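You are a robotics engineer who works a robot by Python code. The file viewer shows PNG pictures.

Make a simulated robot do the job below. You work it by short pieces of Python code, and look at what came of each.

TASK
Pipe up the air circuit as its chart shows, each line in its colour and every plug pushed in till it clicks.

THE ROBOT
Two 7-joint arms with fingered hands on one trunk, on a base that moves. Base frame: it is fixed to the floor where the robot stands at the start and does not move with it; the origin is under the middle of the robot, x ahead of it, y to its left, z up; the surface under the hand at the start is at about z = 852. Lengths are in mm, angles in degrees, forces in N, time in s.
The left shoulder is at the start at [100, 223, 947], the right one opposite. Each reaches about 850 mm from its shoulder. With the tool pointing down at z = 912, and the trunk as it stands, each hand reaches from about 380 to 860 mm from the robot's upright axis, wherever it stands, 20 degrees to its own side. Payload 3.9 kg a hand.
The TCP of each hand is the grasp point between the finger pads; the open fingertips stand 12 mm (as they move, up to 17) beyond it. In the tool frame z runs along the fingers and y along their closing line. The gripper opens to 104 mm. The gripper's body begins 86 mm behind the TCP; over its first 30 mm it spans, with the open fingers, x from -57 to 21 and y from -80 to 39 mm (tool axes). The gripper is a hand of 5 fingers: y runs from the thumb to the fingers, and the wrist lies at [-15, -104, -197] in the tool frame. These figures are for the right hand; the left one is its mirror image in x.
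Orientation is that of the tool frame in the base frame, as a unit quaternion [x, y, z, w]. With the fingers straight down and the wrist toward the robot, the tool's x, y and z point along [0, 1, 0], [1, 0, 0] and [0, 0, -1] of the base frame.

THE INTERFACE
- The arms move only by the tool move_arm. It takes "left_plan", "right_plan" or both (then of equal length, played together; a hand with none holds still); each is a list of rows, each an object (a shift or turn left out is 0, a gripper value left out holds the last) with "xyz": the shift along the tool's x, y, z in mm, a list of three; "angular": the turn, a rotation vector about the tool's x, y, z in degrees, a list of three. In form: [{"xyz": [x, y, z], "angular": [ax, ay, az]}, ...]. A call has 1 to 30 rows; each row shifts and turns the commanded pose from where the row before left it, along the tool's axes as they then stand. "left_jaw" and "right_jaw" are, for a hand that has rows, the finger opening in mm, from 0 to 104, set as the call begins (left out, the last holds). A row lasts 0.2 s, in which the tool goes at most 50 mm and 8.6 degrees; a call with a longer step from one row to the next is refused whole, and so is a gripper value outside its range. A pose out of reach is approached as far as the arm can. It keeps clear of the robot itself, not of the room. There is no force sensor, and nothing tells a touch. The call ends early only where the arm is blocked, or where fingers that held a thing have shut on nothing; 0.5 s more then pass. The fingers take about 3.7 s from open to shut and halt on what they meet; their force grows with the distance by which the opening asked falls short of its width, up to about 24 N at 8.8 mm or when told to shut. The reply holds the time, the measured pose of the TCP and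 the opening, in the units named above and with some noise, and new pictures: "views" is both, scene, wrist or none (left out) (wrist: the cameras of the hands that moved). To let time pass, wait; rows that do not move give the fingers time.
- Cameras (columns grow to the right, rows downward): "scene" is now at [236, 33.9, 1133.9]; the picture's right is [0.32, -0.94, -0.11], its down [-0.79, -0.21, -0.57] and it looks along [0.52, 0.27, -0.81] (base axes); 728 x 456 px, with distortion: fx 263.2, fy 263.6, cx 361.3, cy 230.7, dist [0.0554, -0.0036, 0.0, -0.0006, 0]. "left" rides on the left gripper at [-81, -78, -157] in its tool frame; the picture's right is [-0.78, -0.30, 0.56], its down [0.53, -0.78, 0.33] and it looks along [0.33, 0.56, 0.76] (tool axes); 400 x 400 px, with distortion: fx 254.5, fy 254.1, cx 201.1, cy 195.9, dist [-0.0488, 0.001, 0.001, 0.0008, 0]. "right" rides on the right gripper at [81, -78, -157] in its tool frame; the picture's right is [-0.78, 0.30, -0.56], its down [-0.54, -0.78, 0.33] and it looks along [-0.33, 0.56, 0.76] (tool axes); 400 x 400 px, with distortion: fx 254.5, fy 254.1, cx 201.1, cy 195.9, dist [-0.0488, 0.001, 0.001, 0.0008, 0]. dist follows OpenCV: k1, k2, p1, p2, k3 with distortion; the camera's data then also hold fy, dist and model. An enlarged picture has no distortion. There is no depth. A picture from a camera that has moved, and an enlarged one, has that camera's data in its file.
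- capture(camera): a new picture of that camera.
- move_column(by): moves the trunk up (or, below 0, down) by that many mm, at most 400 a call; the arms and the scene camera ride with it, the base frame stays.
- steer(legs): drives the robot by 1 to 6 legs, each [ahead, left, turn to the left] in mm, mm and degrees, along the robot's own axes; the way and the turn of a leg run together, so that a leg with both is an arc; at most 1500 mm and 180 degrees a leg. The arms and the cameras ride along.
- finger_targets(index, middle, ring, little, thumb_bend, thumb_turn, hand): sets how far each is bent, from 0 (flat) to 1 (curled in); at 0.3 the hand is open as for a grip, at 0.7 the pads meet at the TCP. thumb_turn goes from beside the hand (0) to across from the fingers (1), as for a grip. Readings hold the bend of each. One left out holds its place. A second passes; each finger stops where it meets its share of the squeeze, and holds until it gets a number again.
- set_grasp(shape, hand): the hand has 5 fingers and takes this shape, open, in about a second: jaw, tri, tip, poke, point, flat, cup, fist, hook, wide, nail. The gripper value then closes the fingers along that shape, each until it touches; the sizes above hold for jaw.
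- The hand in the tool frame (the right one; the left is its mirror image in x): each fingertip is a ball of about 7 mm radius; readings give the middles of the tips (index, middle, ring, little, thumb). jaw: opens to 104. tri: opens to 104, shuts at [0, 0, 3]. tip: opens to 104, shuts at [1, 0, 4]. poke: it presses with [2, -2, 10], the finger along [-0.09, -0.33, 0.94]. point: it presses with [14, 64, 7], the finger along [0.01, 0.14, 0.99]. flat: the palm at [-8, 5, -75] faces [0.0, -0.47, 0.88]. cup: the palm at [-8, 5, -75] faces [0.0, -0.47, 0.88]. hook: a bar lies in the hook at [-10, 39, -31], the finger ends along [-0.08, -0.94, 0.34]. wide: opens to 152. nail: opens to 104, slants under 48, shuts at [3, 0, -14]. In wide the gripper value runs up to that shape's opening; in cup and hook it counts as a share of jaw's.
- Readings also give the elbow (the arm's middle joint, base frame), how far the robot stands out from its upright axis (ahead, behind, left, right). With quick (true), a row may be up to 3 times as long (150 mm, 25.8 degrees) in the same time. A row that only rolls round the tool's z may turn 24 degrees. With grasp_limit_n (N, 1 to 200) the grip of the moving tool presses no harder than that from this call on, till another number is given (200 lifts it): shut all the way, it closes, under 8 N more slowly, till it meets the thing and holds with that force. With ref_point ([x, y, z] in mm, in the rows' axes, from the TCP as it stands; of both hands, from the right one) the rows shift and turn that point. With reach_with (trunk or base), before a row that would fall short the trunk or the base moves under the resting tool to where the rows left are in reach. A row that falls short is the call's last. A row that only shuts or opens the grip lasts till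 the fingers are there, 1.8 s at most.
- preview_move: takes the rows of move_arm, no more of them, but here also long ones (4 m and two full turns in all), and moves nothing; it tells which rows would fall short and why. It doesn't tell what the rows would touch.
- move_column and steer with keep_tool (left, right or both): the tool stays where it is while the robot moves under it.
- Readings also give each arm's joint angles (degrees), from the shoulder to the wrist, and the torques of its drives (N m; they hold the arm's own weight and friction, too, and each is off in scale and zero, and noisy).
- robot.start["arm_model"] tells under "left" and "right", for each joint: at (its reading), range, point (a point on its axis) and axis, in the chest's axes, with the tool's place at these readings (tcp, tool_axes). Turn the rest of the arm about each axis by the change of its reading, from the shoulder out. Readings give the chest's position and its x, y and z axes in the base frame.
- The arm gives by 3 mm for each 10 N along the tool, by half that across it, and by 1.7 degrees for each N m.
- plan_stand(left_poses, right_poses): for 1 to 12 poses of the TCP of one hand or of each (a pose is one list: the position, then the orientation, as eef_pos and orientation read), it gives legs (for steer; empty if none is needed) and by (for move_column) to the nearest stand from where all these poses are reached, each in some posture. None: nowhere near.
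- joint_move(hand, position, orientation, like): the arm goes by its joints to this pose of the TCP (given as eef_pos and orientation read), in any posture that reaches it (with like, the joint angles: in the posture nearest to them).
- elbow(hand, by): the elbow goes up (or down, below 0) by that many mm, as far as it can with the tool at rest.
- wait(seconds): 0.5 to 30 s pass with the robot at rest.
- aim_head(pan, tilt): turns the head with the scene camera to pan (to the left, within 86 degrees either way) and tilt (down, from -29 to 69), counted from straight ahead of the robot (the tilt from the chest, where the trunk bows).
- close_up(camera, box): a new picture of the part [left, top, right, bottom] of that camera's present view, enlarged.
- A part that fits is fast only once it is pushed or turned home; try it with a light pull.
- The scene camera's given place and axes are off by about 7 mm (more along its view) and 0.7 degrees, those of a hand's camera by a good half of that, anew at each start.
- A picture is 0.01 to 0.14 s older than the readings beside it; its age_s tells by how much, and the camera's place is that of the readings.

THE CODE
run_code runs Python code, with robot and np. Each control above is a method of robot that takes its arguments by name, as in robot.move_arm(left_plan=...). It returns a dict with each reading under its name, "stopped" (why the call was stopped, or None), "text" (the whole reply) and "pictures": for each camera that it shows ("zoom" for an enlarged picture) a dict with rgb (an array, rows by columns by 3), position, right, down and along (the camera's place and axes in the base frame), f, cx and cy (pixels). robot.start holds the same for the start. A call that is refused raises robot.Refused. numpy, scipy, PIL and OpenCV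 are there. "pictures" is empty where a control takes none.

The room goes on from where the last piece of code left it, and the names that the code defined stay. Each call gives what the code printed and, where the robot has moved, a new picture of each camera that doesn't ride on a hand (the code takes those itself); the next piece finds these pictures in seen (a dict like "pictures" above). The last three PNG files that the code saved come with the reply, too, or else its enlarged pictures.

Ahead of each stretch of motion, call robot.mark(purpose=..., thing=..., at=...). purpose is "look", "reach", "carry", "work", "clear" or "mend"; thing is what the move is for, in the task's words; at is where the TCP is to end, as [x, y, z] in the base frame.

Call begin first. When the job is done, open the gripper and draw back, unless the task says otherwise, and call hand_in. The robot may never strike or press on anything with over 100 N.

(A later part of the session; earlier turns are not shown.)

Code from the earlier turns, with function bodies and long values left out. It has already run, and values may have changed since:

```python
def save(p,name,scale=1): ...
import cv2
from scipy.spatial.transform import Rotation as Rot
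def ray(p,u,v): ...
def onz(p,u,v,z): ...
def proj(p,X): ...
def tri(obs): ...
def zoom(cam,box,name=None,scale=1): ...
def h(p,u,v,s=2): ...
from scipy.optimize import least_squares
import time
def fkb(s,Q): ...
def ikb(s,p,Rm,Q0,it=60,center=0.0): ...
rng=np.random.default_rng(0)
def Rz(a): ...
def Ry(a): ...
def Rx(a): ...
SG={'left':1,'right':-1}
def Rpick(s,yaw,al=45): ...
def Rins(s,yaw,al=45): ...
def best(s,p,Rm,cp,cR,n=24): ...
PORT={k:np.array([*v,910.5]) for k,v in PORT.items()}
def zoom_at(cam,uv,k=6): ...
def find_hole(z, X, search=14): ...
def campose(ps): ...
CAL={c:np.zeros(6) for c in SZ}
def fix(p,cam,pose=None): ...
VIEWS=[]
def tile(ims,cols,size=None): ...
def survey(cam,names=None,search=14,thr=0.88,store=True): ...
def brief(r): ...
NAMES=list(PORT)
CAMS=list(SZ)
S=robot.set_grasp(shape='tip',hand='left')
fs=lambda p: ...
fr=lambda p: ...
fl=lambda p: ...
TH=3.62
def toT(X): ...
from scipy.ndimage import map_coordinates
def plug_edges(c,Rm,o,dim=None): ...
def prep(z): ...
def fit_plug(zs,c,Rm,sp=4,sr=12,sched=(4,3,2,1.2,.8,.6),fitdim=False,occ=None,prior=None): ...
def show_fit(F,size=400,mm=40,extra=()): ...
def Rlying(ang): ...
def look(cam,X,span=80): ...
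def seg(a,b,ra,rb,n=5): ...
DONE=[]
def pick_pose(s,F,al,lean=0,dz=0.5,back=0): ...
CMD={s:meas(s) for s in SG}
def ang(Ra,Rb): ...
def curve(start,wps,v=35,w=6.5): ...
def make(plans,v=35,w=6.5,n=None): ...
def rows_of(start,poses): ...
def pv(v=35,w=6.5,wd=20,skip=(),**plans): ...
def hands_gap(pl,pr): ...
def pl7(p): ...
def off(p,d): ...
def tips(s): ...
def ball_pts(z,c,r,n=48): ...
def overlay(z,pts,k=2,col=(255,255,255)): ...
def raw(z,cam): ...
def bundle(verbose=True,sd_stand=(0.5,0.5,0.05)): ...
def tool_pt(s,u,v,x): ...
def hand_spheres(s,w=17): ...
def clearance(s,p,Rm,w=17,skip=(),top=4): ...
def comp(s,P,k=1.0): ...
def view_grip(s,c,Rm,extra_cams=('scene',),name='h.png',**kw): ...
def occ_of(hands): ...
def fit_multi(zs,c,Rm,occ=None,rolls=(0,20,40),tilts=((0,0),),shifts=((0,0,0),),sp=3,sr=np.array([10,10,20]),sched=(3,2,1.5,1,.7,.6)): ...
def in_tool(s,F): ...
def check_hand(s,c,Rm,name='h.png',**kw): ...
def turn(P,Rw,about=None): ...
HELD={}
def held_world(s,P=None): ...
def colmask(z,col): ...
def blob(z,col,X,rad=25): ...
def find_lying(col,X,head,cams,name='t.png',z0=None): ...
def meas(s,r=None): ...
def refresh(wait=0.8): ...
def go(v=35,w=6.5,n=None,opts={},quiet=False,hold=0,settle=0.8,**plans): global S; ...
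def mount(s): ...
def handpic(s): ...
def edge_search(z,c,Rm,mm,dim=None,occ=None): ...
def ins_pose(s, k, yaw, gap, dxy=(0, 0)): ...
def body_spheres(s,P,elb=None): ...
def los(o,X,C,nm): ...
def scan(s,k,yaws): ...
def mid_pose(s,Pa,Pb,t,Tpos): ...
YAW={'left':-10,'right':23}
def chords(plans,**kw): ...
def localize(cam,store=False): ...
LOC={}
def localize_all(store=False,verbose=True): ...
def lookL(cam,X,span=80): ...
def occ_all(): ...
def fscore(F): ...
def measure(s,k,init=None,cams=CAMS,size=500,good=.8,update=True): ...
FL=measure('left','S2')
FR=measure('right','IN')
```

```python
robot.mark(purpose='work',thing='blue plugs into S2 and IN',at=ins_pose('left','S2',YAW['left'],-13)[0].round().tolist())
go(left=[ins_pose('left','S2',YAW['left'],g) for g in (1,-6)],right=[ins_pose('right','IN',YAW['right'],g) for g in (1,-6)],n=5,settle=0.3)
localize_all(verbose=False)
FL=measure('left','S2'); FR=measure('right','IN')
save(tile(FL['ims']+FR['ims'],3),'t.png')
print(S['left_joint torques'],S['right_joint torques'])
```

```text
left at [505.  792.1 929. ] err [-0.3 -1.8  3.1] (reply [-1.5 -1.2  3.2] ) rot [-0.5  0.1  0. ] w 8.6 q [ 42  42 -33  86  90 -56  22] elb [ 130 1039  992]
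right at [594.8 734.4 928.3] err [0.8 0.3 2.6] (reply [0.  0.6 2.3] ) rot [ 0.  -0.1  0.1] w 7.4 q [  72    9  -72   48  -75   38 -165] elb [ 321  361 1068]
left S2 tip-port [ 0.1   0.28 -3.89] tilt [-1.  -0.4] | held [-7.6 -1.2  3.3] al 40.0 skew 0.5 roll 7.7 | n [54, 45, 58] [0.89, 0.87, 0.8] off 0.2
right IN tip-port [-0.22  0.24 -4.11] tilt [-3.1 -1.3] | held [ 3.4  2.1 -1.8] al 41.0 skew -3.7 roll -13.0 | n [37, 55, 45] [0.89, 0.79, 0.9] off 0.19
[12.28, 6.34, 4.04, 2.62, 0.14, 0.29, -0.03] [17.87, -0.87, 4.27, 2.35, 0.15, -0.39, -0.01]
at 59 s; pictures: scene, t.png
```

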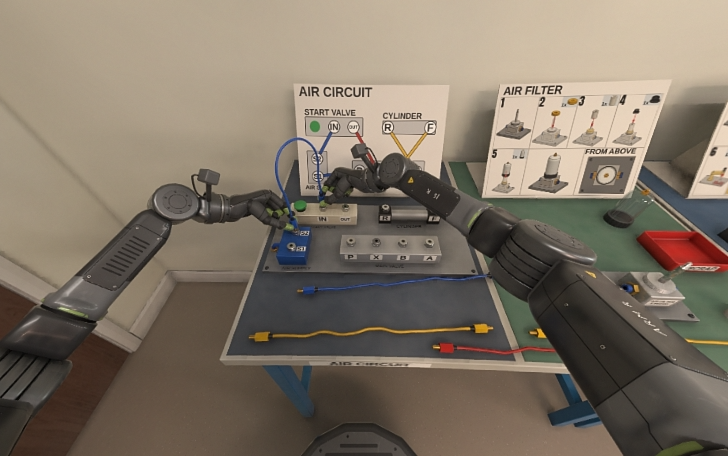

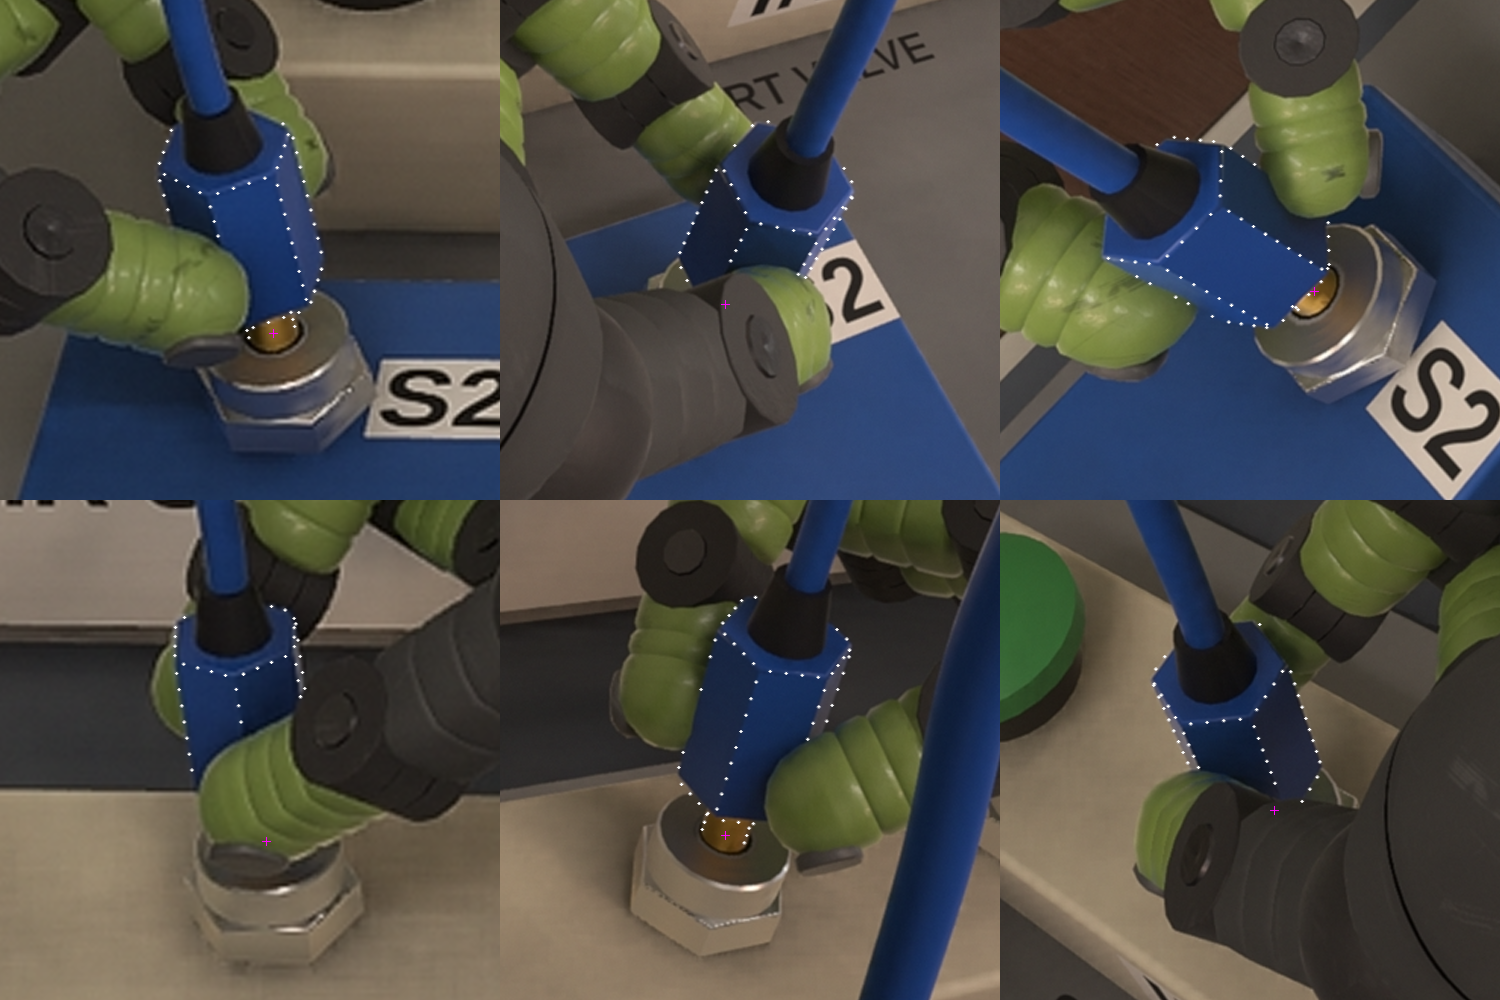

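```python
def force(s,tq0):
    cR=np.array(S['chest axes']).T; P,R_,pts,axs=fkb(s,np.array(S[s+'_joint angles'])); J=np.cross(axs[0],P[0]-pts[0])/1000
    w=1/np.array([1.2,1,.8,.6,.12,.12,.1]); dt=np.array(S[s+'_joint torques'])-tq0
    return cR@np.linalg.lstsq(J*w[:,None],dt*w,rcond=None)[0]
TQ={'left':np.array([13.18, 6.32, 5.28, 3.37, 0.42, 0.78, 0.12]),'right':np.array([19.31, -1.89, 5.65, 2.3, 0.37, -0.64, -0.04])}
print(force('left',TQ['left']),force('right',TQ['right']))
go(left=[off(CMD['left'],(0,0.5,-5))],n=3,opts=dict(grasp_limit_n=20,left_jaw=0),settle=0.2)
localize_all(verbose=False)
FL=measure('left','S2',init=(FL['c']+[0,0,-1.5],FL['R'])); print(force('left',TQ['left']),S['left_fingertips'][0],S['left_fingertips'][4])
save(tile(FL['ims'],3),'t.png')
```

```text
[-0.96  0.15 -2.54] [-0.29 -0.3  -1.77]
left at [506.2 792.7 927.7] err [ 0.9 -1.7  6.8] (reply [-0.9 -0.1  6. ] ) rot [-0.4 -0.1  0.2] w 7.5 q [ 42  42 -33  86  90 -55  21] elb [ 131 1035  992]
left S2 tip-port [ 0.9  -2.34 -5.72] tilt [ 4.5 -3.5] | held [-11.1  -2.7   2.9] al 42.5 skew 6.3 roll -1.4 | n [43, 35, 55] [0.33, 0.66, 0.64] off 0.08
[-0.87 -0.93 -6.68] [-0.7, 7.7, 2.8] [-0.5, -9.1, 1.4]
at 60 s; pictures: scene, t.png
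```

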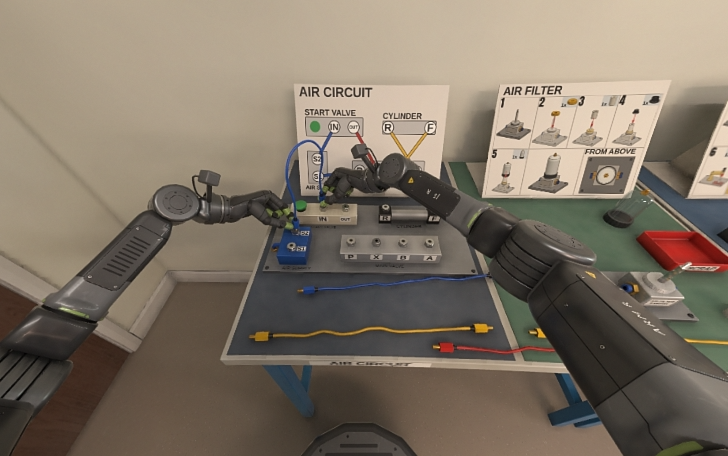

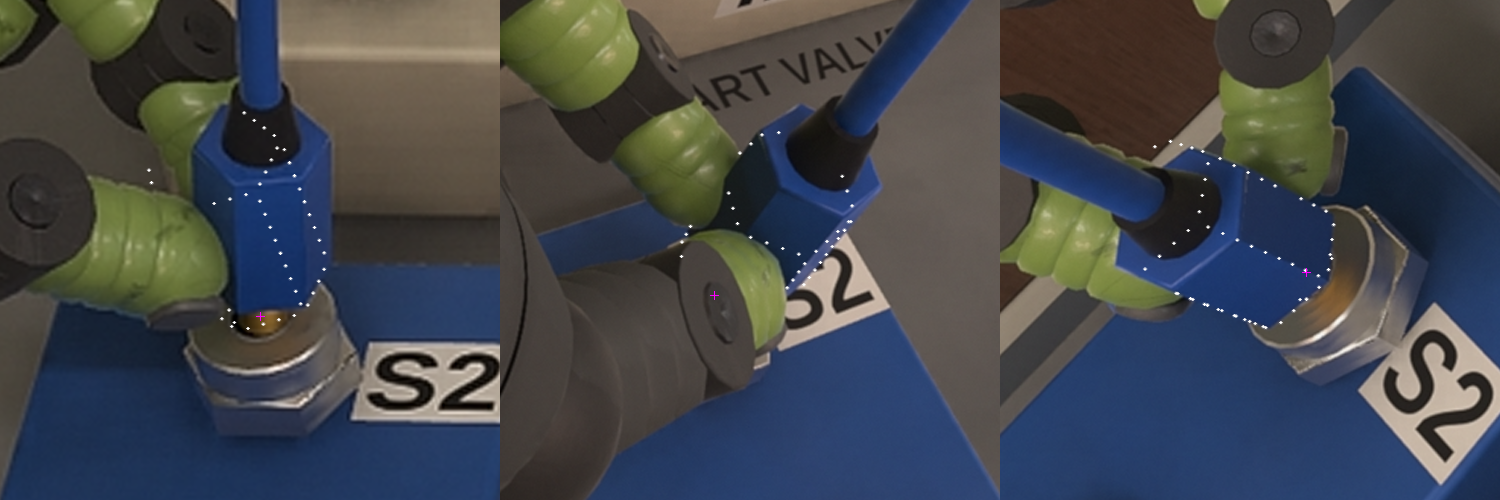

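```python
def in_port(k,depth,tx,ty,roll):
    a=np.array([np.sin(np.radians(tx)),np.sin(np.radians(ty)),0]); a[2]=-np.sqrt(1-a@a); x=np.cross([0,-1.,0],a); x/=np.linalg.norm(x)
    return PORT[k]+a*(depth-25),np.stack([x,np.cross(a,x),a],1)@Rz(roll)
def measure_port(k,depths=(3,5,7,9,11,13),tilts=(-12,-6,0,6,12),size=500,cams=CAMS,top=5):
    zs=[prep(z) for z in (lookL(cam,PORT[k]+[0,0,12]) for cam in cams) if z is not None]; occ=occ_all(); C=[]
    occ=occ[[min(np.linalg.norm(np.cross(o[:3]-PORT[k]-[0,0,15],(z['position']-PORT[k])/np.linalg.norm(z['position']-PORT[k]))) for z in zs)<o[3]+35 for o in occ]]
    if len(occ)==0: occ=None
    for d in depths:
        for tx in tilts:
            for ty in tilts:
                for r in (0,20,40):
                    c,Rm=in_port(k,d,tx,ty,r); E=[edge_search(z,c,Rm,1.0,None,occ) for z in zs]
                    C.append((sum(e['w'].sum() for e in E)/(10+sum(e['vis'].sum() for e in E)),c,Rm))
    C.sort(key=lambda x:-x[0])
    F=max([fit_plug(zs,c,Rm,sp=2,sr=np.array([7,7,15]),occ=occ,sched=(2,1.5,1,.7,.6)) for _,c,Rm in C[:top]],key=fscore)
    F['d']=F['tip']-PORT[k]; x=F['R'][:,0]; F['vert']=(np.degrees(np.arctan2(x[1],x[0]))-TH)%60
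    print(k,'tip-port',F['d'].round(2),'tilt',np.degrees(F['a'][:2]).round(1),'corner heading(T)',F['vert'].round(1),'n',[int(e['vis'].sum()) for e in F['E']],F['score'])
    F['ims']=show_fit(F,size,32,extra=[PORT[k]])
    while len(F['ims'])<3: F['ims'].append(np.zeros_like(F['ims'][0]))
    return F
t=time.time(); FL=measure_port('S2',depths=(3,5,7)); print(time.time()-t)
save(tile(FL['ims'],3),'t.png')
```

```text
S2 tip-port [ 0.15  0.49 -4.17] tilt [-0.5 10. ] corner heading(T) 47.1 n [57, 41, 46] [0.86, 0.92, 0.85]
6.64911413192749
at 60 s; pictures: t.png
```

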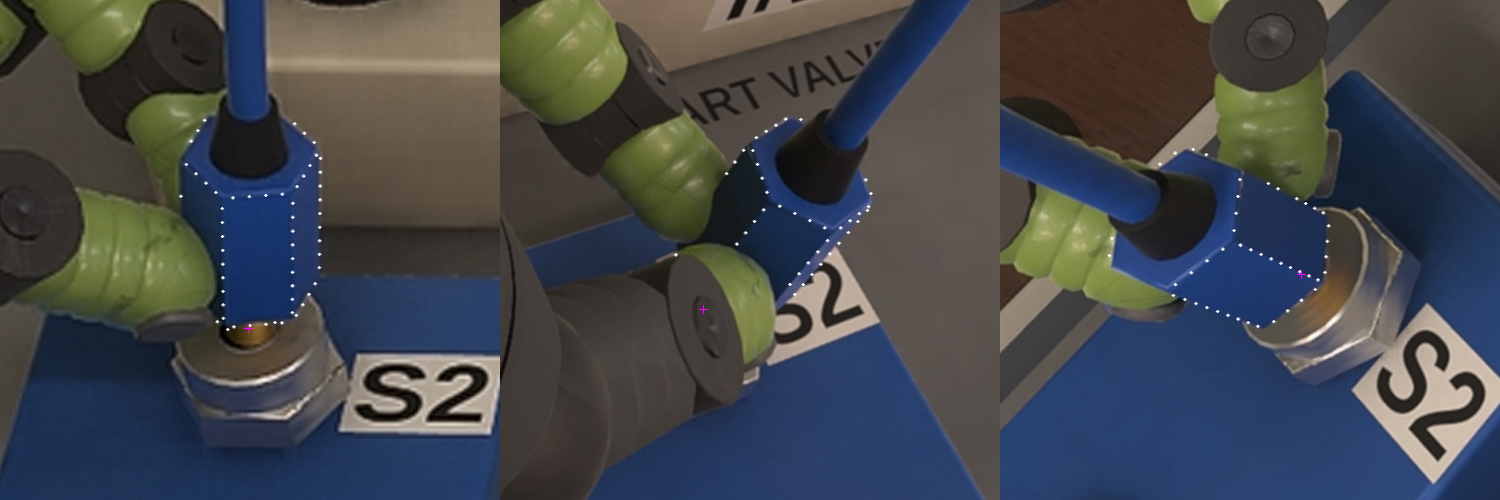

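```python
print(np.array(S['left_joint torques']),TQ['left'])
cR=np.array(S['chest axes']).T; P,R_,pts,axs=fkb('left',np.array(S['left_joint angles'])); J=np.cross(axs[0],P[0]-pts[0])/1000
print((J@cR.T).T*10)
print(S['text'])
FR=measure('right','IN',init=(FR['c'],FR['R']),update=False)
z=lookL('right',PORT['S2']+[0,0,15],60); z2=lookL('scene',PORT['S2']+[0,0,15],60)
save(z,'z1.png',2); save(z2,'z2.png',2)
```

```text
[ 9.92  6.03  2.22  1.78 -0.27 -0.19 -0.21] [13.18  6.32  5.28  3.37  0.42  0.78  0.12]
[[ 2.44 -0.03  1.84 -1.51 -0.7   1.86  0.11]
 [ 0.19  5.25  1.99 -2.93 -1.26  0.08 -0.17]
 [ 5.25 -0.47  3.81  2.36  1.37  1.22  0.33]]
time: 59.8
left_eef_pos: [504.4, 794.3, 926.9]
left_orientation: [0.669, 0.607, -0.326, 0.279]
left_gripper_width: 7.5
left_shape: tip
left_bend: [0.7, 1.0, 1.0, 1.0, 0.67, 1.0]
left_fingertips: [[-0.7, 7.7, 2.8], [7.7, -2.1, -58.7], [24.7, -4.6, -64.3], [37.1, -5.4, -69.7], [-0.5, -9.1, 1.4]]
left_joint angles: [41.8, 42.1, -33.1, 86.1, 90.3, -55.3, 21.0]
left_joint torques: [9.92, 6.03, 2.22, 1.78, -0.27, -0.19, -0.21]
left_elbow: [130.7, 1034.9, 991.5]
right_eef_pos: [593.6, 734.6, 927.9]
right_orientation: [0.496, 0.763, 0.228, -0.346]
right_gripper_width: 8.0
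right_shape: tip
right_bend: [0.63, 1.0, 1.0, 1.0, 0.66, 1.0]
right_fingertips: [[-0.4, 12.3, 3.9], [-9.1, -2.3, -57.8], [-25.4, -4.7, -64.4], [-37.0, -5.5, -70.8], [1.3, -12.8, 2.3]]
right_joint angles: [72.4, 9.0, -72.4, 48.1, -74.8, 38.5, -165.6]
right_joint torques: [17.33, -1.57, 4.27, 2.08, 0.16, -0.15, -0.14]
right_elbow: [321.1, 360.8, 1068.4]
left joints allow a turn about the tool's z of: [80.0, -140.0]
trunk travel left (down, up): [-288.0, 103.0]
robot x, y, heading: [-26.9, 587.9, 4.6]
stands out: [697.0, 373.0, 514.0, 331.0]
chest position: [-46.7, 588.2, 1174.6]
chest axes: [[0.9961, 0.0792, -0.0398], [-0.0793, 0.9969, -0.0014], [0.0396, 0.0045, 0.9992]]
head pan, tilt: [0.0, 45.0]
right IN tip-port [-0.02  0.08 -4.29] tilt [-2.6 -0.3] | held [ 2.9  1.9 -2.1] al 41.8 skew -2.8 roll -12.3 | n [36, 53, 46] [0.87, 0.82, 0.89] off 0.21
at 60 s; pictures: z1.png, z2.png
```

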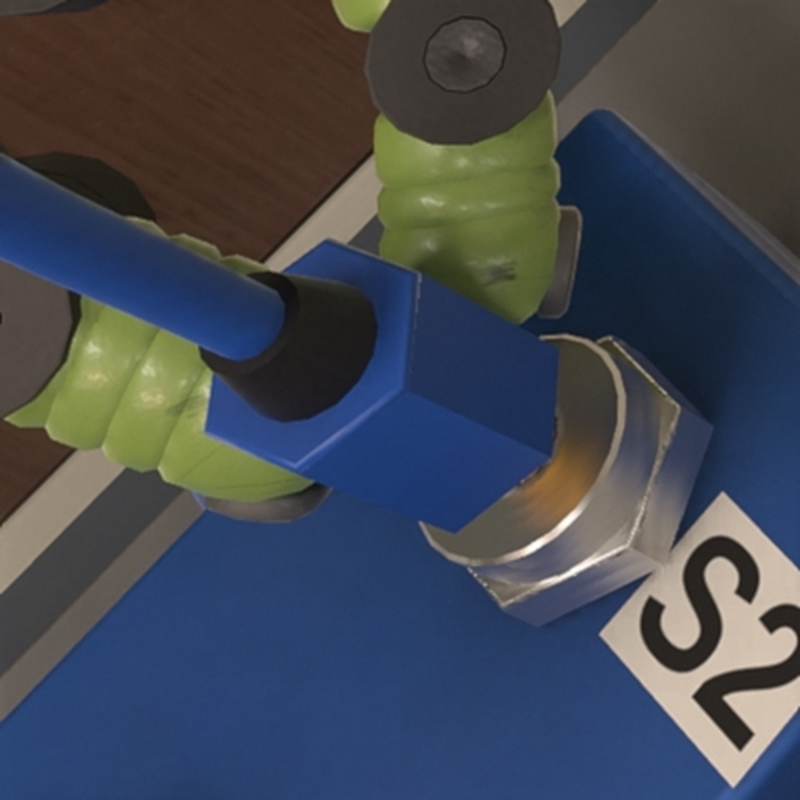

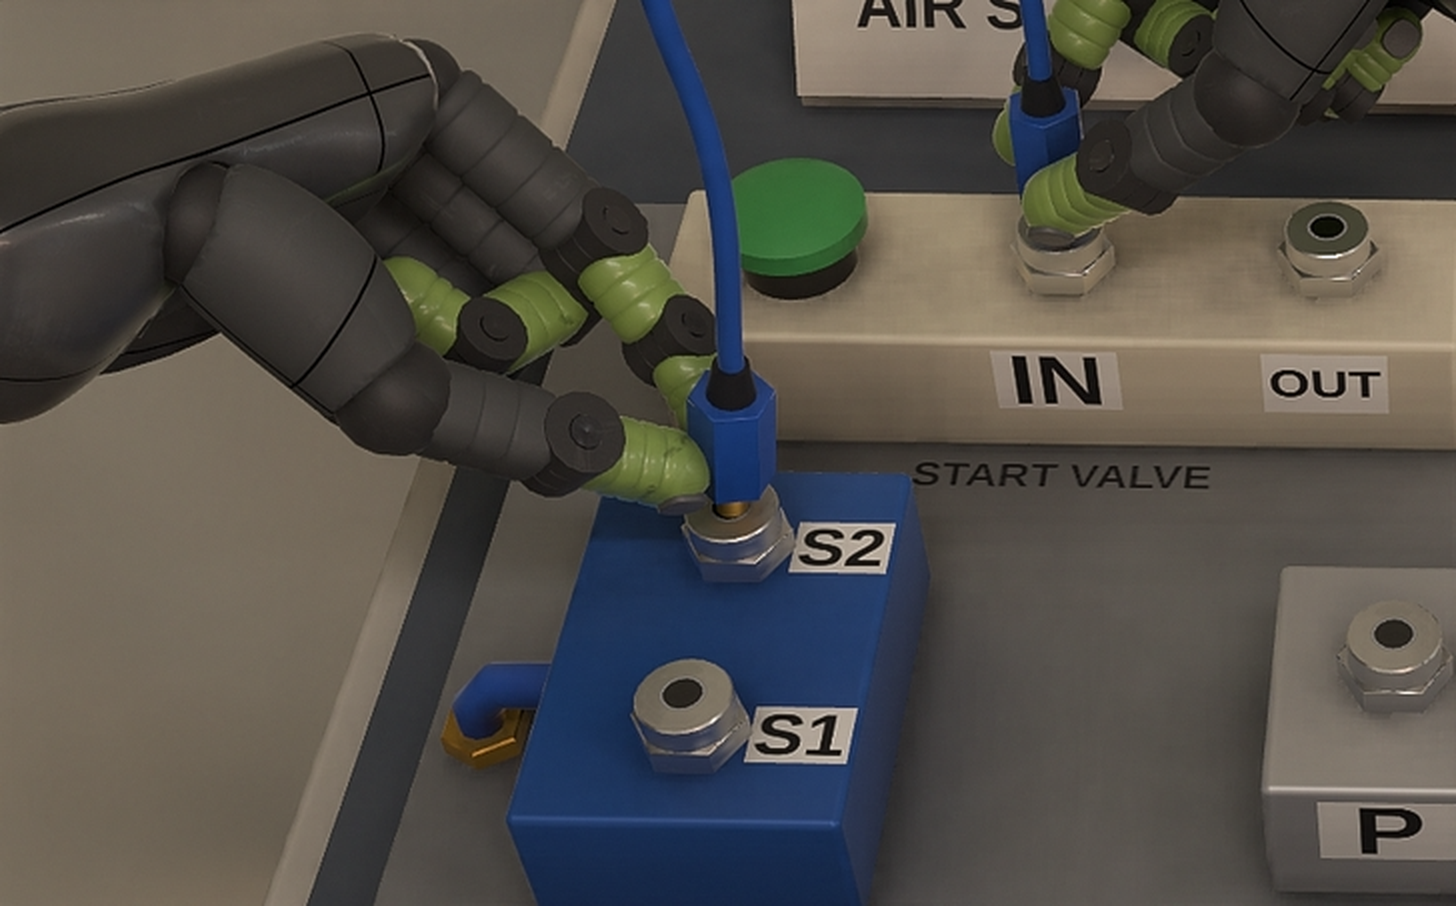

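```python
def hdir(s,yaw): return Rz(yaw)@np.array([0,SG[s],0.])   # T frame: from plug toward the hand's body
def true_pose(s):
    p,R2=LOC[s]; c=CAL[s]; Rc=R2@Rot.from_rotvec(np.radians(c[3:])).as_matrix().T; pc=p-Rc@c[:3]; mp,mR=mount(s); Rm=Rc@mR.T; return pc-Rm@mp,Rm
for s in SG: print(s,true_pose(s)[0]-CMD[s][0])
robot.mark(purpose='mend',thing='blue plug in S2',at=CMD['left'][0].round().tolist())
go(left=[off(CMD['left'],hdir('left',-10)*4+[0,0,3.0])],n=3,opts=dict(grasp_limit_n=10,left_jaw=0),settle=0.2)
localize_all(verbose=False)
FL=measure_port('S2',depths=(4,),tilts=(-15,-10,-5,0,5,10,15)); print(force('left',TQ['left']),S['left_fingertips'][0],S['left_fingertips'][4],true_pose('left')[0]-CMD['left'][0])
save(tile(FL['ims'],3),'t.png')
```

```text
left [ 0.28 -1.54  5.94]
right [ 0.34 -0.25  2.19]
left at [506.3 796.1 924.4] err [ 0.6 -2.3  0.5] (reply [-2.2 -2.1  0.5] ) rot [-0.2  0.   0.1] w 0.0 q [ 42  42 -33  86  90 -56  21] elb [ 129 1037  992]
STOPPED stopped in row 3 (left hand): the held thing left the tool; the commanded pose is now the measured one
S2 tip-port [-0.04 -0.37 -4.2 ] tilt [ 9.2 -7.9] corner heading(T) 57.2 n [23, 20, 28] [0.55, 0.59, 0.46]
[-1.13  0.86  0.88] [-1.7, 3.3, 3.4] [0.7, -7.5, 2.3] [ 1.3  -1.73  0.12]
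at 62 s; pictures: scene, t.png
```

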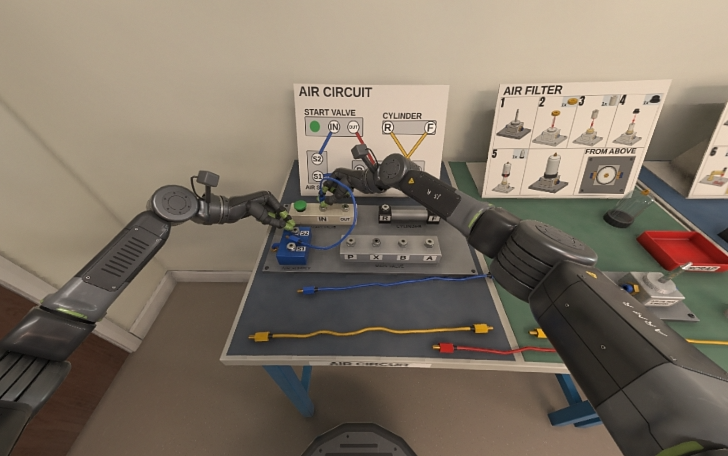

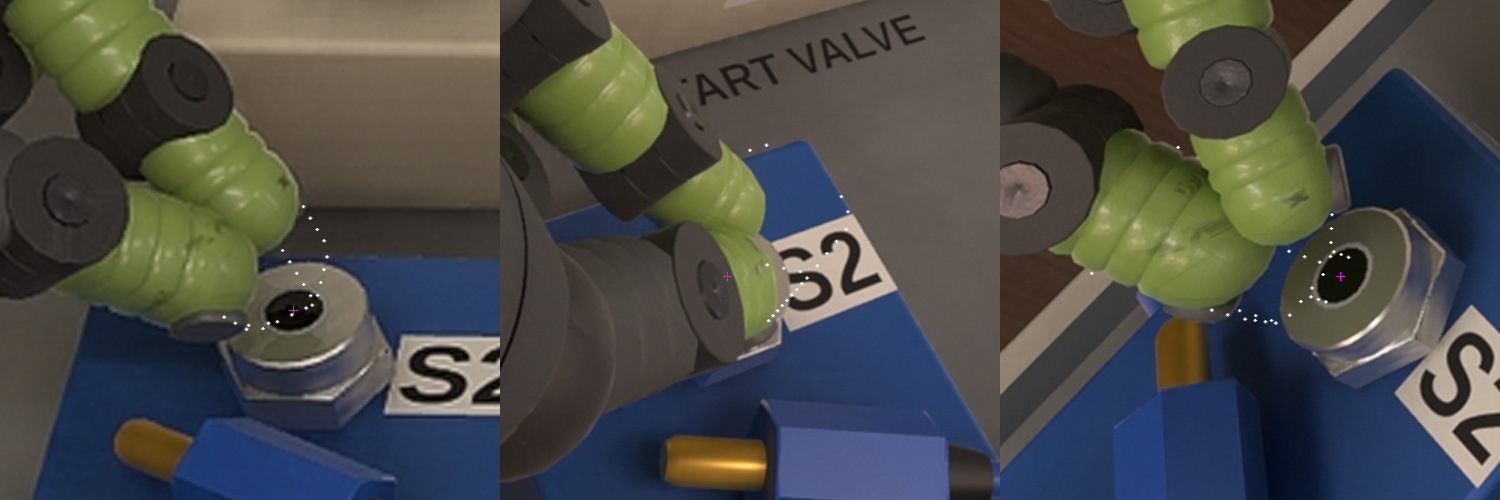

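```python
FR=measure('right','IN',init=(FR['c'],FR['R']),update=False); print(force('right',TQ['right']))
save(tile(FR['ims'],3),'t.png')
z=lookL('scene',Rz(TH)@[560,700,930],200); save(z,'z1.png',2)
HL=robot.capture(camera='left')['pictures']['left']; HR=robot.capture(camera='right')['pictures']['right']
save(np.hstack([HL['rgb'],HR['rgb']]),'h.png',2)
```

```text
right IN tip-port [ 0.68 -0.54 -5.07] tilt [0.6 0.1] | held [ 2.   0.9 -2. ] al 40.9 skew 0.3 roll -5.0 | n [37, 48, 48] [0.89, 0.78, 0.88] off 0.32
[ 1.38  0.75 -0.97]
at 62 s; pictures: t.png, z1.png, h.png
```

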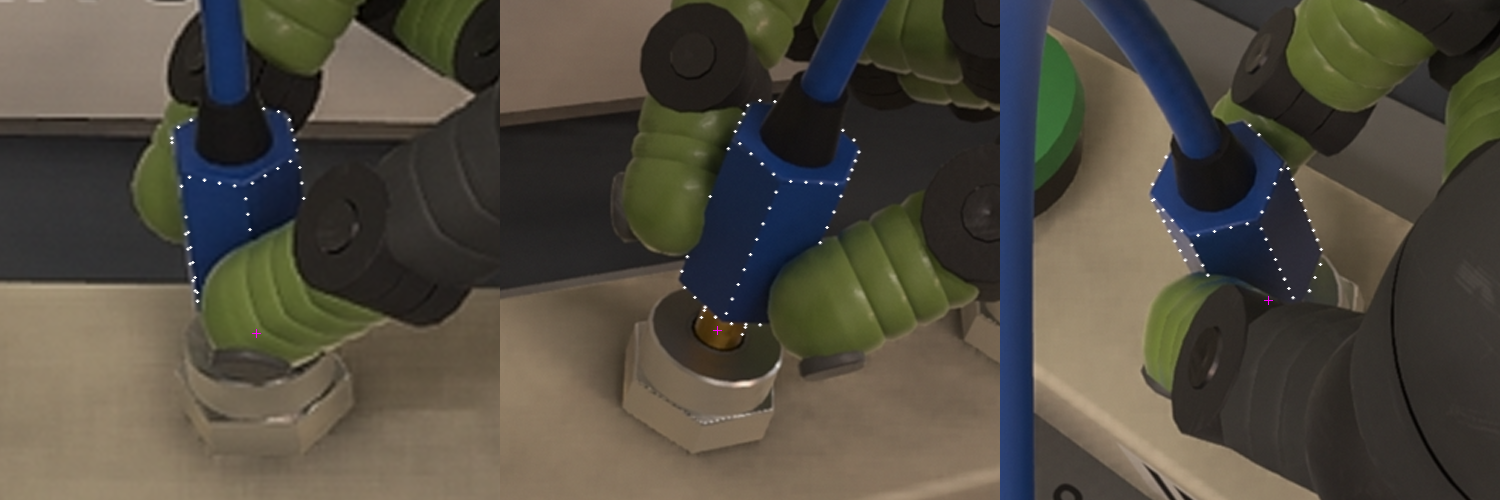

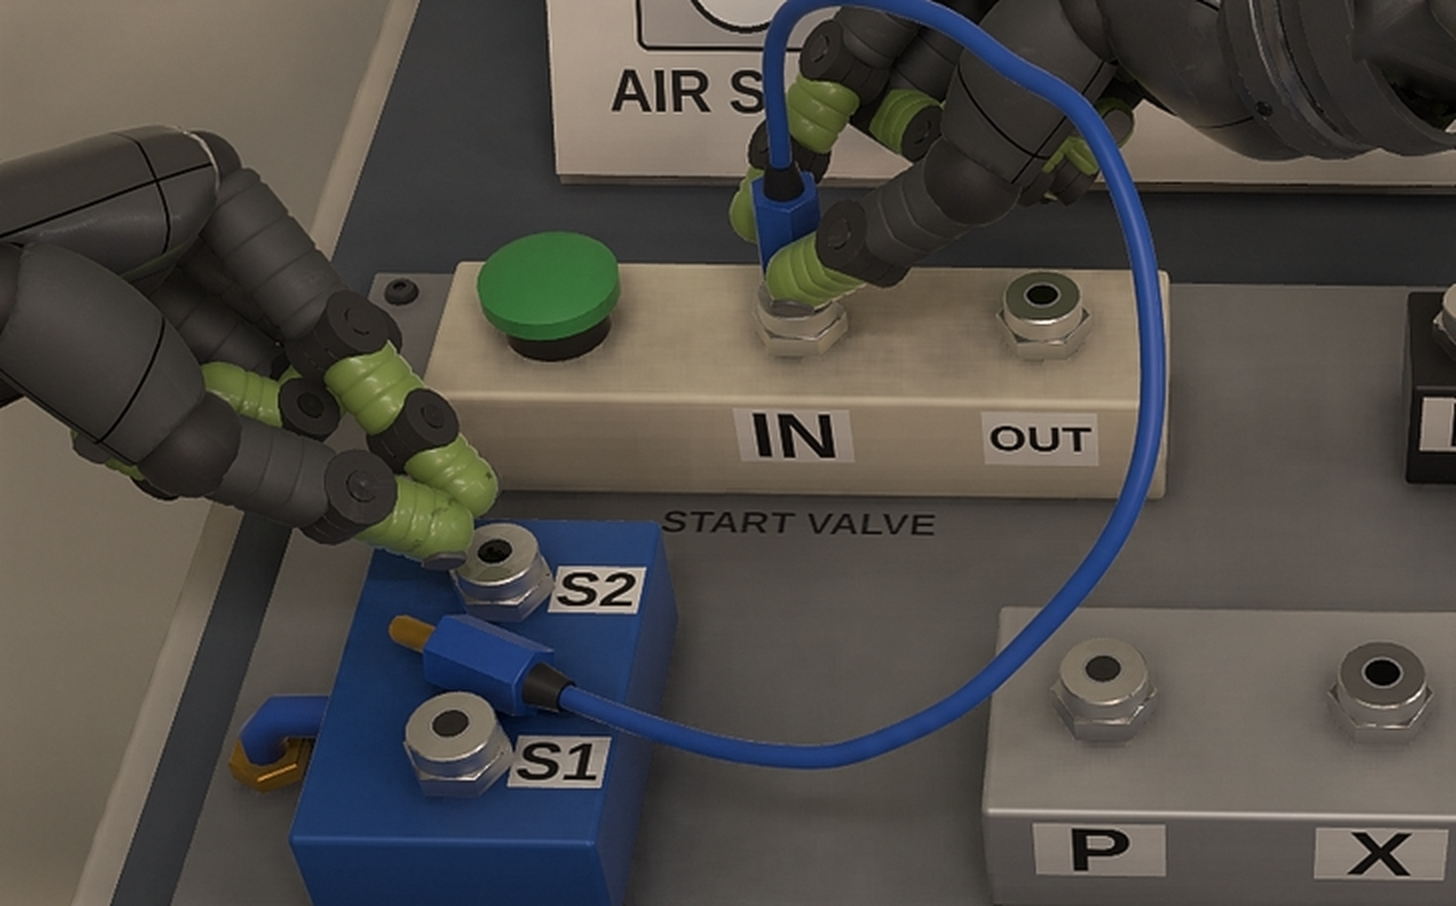

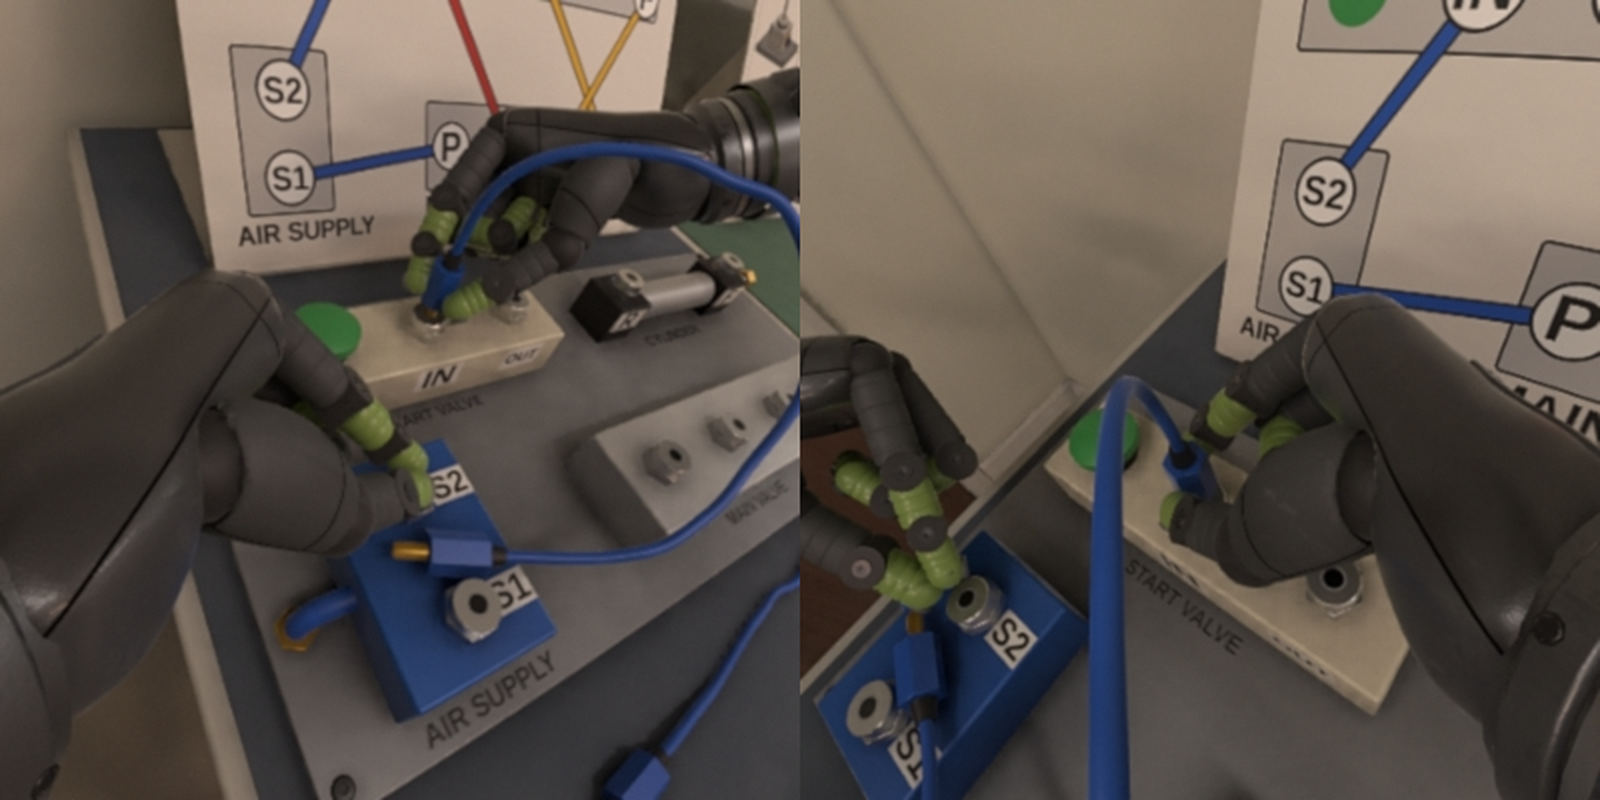

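```python
def greenness(z):
    if 'gn' not in z:
        im=cv2.GaussianBlur(z['rgb'].astype(np.float32),(0,0),.8)+4; s_=im.sum(2)
        z['gn']=np.minimum((im[...,1]-im[...,2])/s_/.11,1+((im[...,1]-im[...,0])/s_+.01)/.03)
    return z['gn']
def behind_plug(P,o,F):
    D=o-P; D/=np.linalg.norm(D,axis=1)[:,None]; Q=((P[:,None]+D[:,None]*np.linspace(2,60,40)[None,:,None])-F['c'])@F['R']; rr=np.linalg.norm(Q[...,:2],axis=2)
    return (((rr<9.6)&(np.abs(Q[...,2])<13))|((rr<5)&(Q[...,2]<0))).any(1)
def fit_ball(s,i,F,P=None,zs=None,r=6.9):
    p,Rm=P or true_pose(s); c0=p+Rm@np.array(S[s+'_fingertips'][i]); ax=Rm@([0,-.72,.69] if i==0 else [0,.47,.88]); c=c0.copy(); zs=zs or F['zs']
    for mm in (4,3,2,1.2):
        A=[];b=[]
        for z in zs:
            U=(ball_pts(z,c,1,60)-c); v=c-z['position']; v/=np.linalg.norm(v); e=ax-v*(ax@v); U=U[(U@e>-.15*np.linalg.norm(e))&~behind_plug(c+r*U,z['position'],F)]
            t=np.linspace(r-mm,r+mm,41)
            for u in U:
                uv=proj(z,c+t[:,None]*u); g=map_coordinates(greenness(z),[uv[:,1],uv[:,0]],order=1)>1; j=np.where(g[:-1]&~g[1:])[0]
                if len(j)==1 and g[0]: A.append(u); b.append(t[j[0]]+mm/40-r+u@(c-c0))
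        if len(A)<3: return c,0,0
        A=np.array(A);b=np.array(b); x=c-c0
        for k in range(6):
            w=1/(1+((A@x-b)/(mm*(1 if k<2 else .3)))**2)/.5**2; x=np.linalg.solve(A.T@(A*w[:,None])+np.eye(3)/2.5**2,A.T@(w*b))
        c=c0+x
    return c,len(b),round(float(np.median(np.abs(A@x-b))),2)
def pads(s,F,P=None,size=500,draw=True):
    p,Rm=P or true_pose(s); a=F['a']; y=Rm[:,1]-a*(a@Rm[:,1]); y/=np.linalg.norm(y); hh=np.cross(a,y); hh*=-np.sign(hh@Rm[:,2]); out=[]
    vx=F['R'][:,0]; va=(np.degrees(np.arctan2(vx@hh,vx@y))+30)%60-30
    for i in (0,4):
        c,n,e=fit_ball(s,i,F,(p,Rm)); d=c-F['c']; out.append(c); an=np.degrees(np.arctan2(d@hh,abs(d@y)))
        print('   ','index' if i==0 else 'thumb','y %.1f toward-hand %.1f toward-tip %.1f | angle from corner (+ toward hand) %.0f'%(d@y,d@hh,d@a,an-(va if i==0 else -va)),n,e)
    if draw:
        for z,e,im in zip(F['zs'],F['E'],F['ims']):
            cc=proj(z,F['c']+F['a']*6)[0]; k=size/(2*32*e['ppm'])
            for c in out:
                for q in proj(z,ball_pts(z,c,6.9,30)): cv2.circle(im,tuple(np.round(((q-cc)*k+size/2)*8).astype(int).tolist()),8,(255,60,60),-1,cv2.LINE_AA,3)
    F['balls']=out; F['va']=va; F['hh']=hh; F['yy']=y
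    return out
FR=measure('right','IN',init=(FR['c'],FR['R']),update=False); pads('right',FR)
zs=[lookL(c,Rz(TH)@[525,752,904]) for c in CAMS]
X=tri([(z,*blob(z,'b',Rz(TH)@[525,752,904],3)) for z in zs])[0]
zsc=z
tip=tri([h(zsc,392,627),h(fl(HL),392,550),h(fr(HR),117,615)]); bt=tri([h(zsc,566,695),h(fl(HL),506,556),h(fr(HR),126,724)]); print(toT(tip[0]),tip[1],toT(bt[0]),bt[1])
a=tip[0]-bt[0]; a/=np.linalg.norm(a); x=np.cross([0,0,1.],a); x/=np.linalg.norm(x)
FL=fit_multi(zs,tip[0]-25*a,np.stack([x,np.cross(a,x),a],1),occ_all(),shifts=((0,0,0),(0,0,2),(0,0,-2))); print(toT(FL['c']),toT(FL['a']),FL['R'][:,0],FL['score'])
save(tile(FR['ims']+show_fit(FL,500,32),3),'t.png')
```

```text
right IN tip-port [ 0.78 -0.14 -5.05] tilt [0.8 0.7] | held [ 2.1  1.  -1.9] al 41.3 skew 0.7 roll -4.6 | n [38, 48, 49] [0.91, 0.79, 0.89] off 0.32
    index y 10.0 toward-hand -5.1 toward-tip 2.5 | angle from corner (+ toward hand) -32 32 0.08
    thumb y -13.8 toward-hand -1.8 toward-tip 3.3 | angle from corner (+ toward hand) -3 78 0.25
[532.98 772.69 903.56] [0.23, 1.3, 1.25] [513.33 731.1  904.67] [0.26, 1.23, 1.07]
[521.56 749.02 904.35] [0.42 0.91 0.01] [-0.68  0.26  0.69] [0.89, 0.85, 0.82]
at 62 s; pictures: t.png
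```

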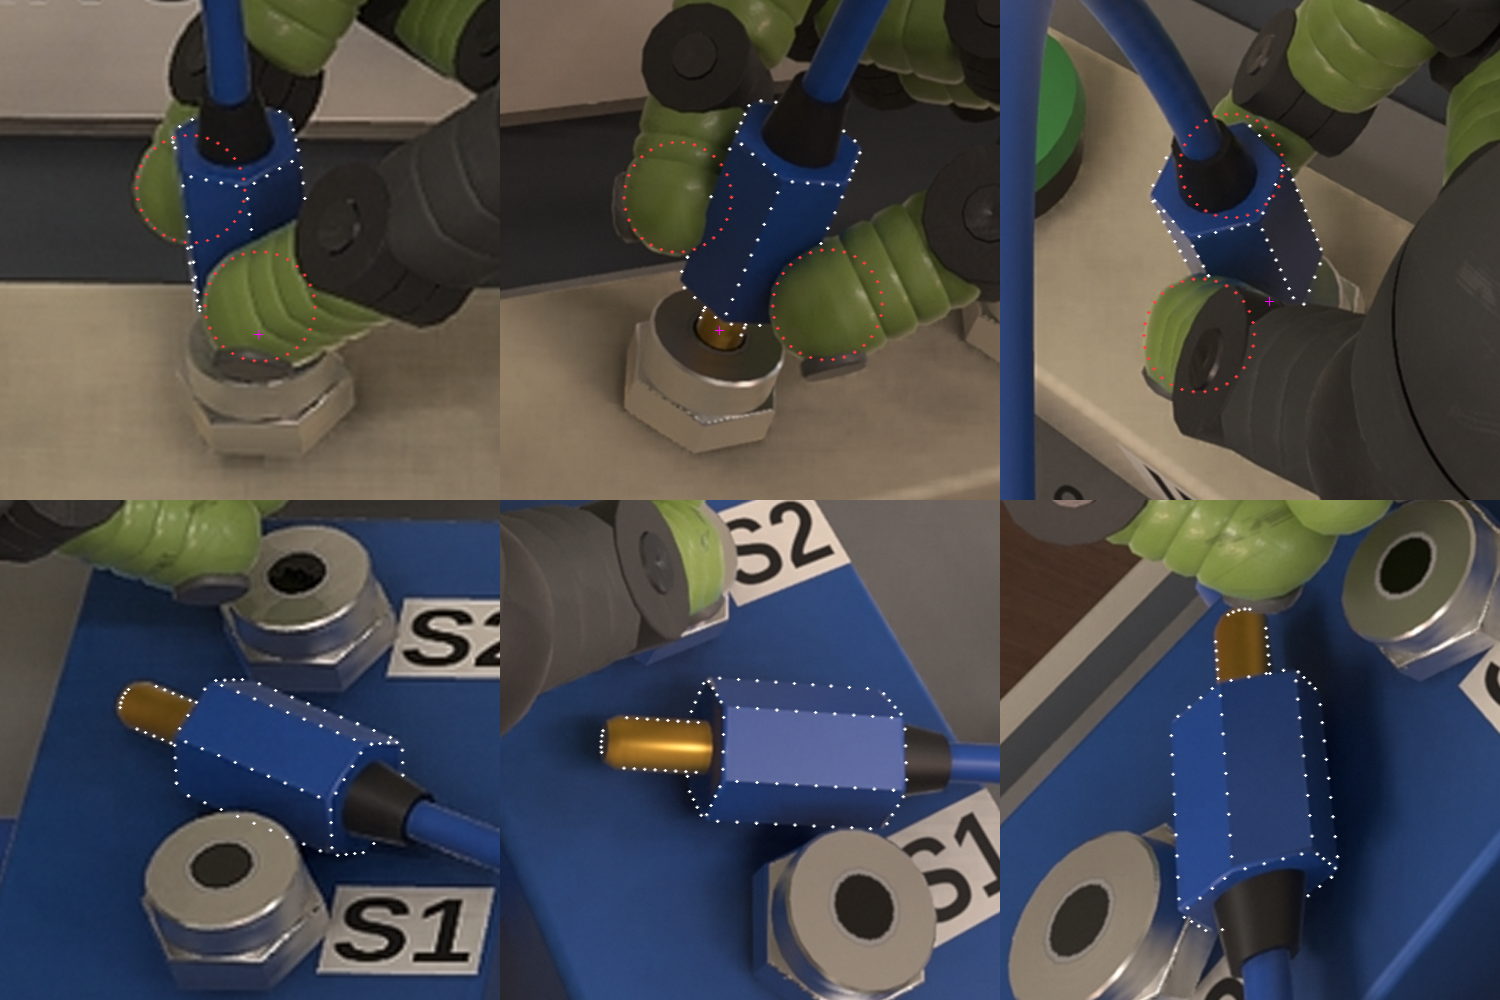

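```python
robot.mark(purpose='work',thing='blue plug into IN',at=(CMD['right'][0]-[0,0,9]).round().tolist())
go(right=[off(CMD['right'],(0,0,-1.0))],n=2,hold=1,opts=dict(grasp_limit_n=20,right_jaw=0),settle=0.2)
localize_all(verbose=False)
FR=measure('right','IN',init=(FR['c'],FR['R']),update=False); pads('right',FR); print(force('right',TQ['right']),true_pose('right')[0]-CMD['right'][0],S['right_fingertips'][0],S['right_fingertips'][4])
save(tile(FR['ims'],3),'t.png')
```

```text
right at [593.6 734.2 929. ] err [-0.4  0.1  4.3] (reply [0.1 0.6 3. ] ) rot [0.2 0.1 0.2] w 3.8 q [  72    9  -72   49  -75   38 -165] elb [ 323  358 1070]
right IN tip-port [ 3.96  1.02 -8.01] tilt [8.  2.8] | held [ 0.6  1.1 -0.3] al 40.4 skew 8.2 roll -18.3 | n [17, 21, 28] [0.63, 0.55, 0.34] off 0.12
    index y 2.4 toward-hand -3.8 toward-tip -2.4 | angle from corner (+ toward hand) -76 23 0.1
    thumb y -5.2 toward-hand -2.5 toward-tip -3.2 | angle from corner (+ toward hand) -7 47 0.29
[ 1.2  -2.61 -2.06] [-0.16 -0.19  4.08] [3.0, 3.8, 2.4] [0.9, -5.2, 0.3]
at 63 s; pictures: scene, t.png
```

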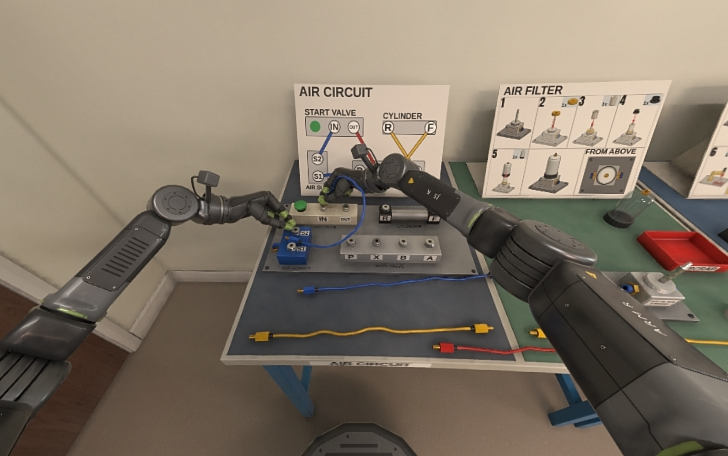

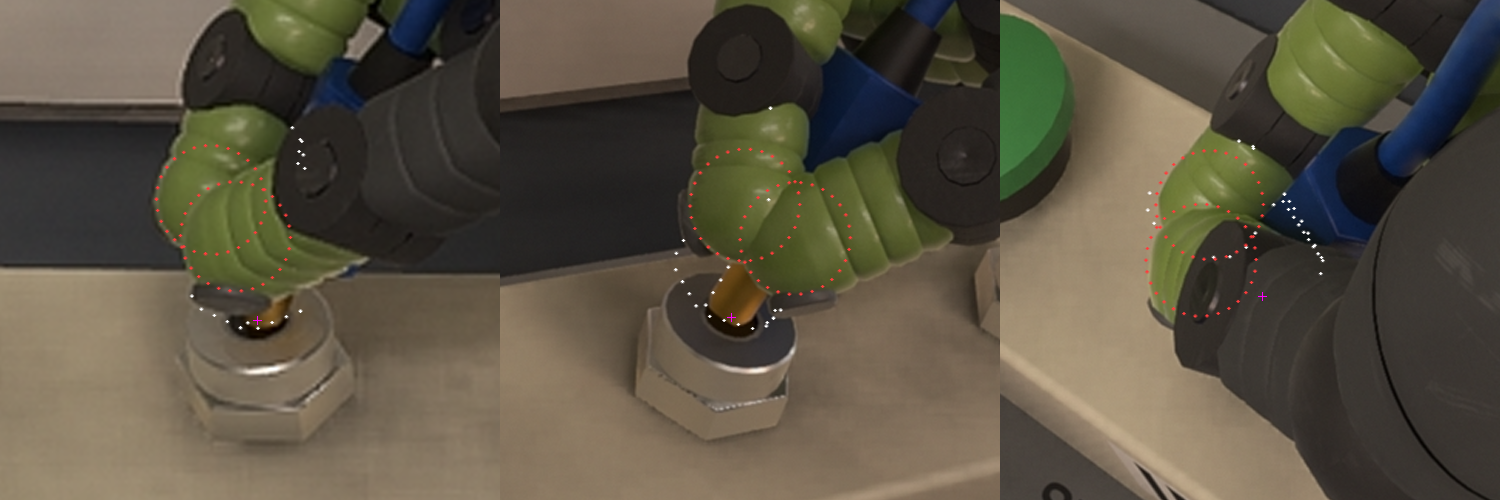

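```python
zsc=lookL('scene',Rz(TH)@[570,700,940],200); save(zsc,'z1.png',2)
zl=lookL('left',Rz(TH)@[625,680,965],150); zr=lookL('right',Rz(TH)@[625,680,945],130)
save(np.hstack([zl['rgb'],zr['rgb']]),'h.png',2)
HL=lookL('left',PORT['S2'],2000); HR=lookL('right',PORT['IN'],2000)
save(np.hstack([HL['rgb'],HR['rgb']]),'t.png',2)
```

```text
at 63 s; pictures: z1.png, h.png, t.png
```

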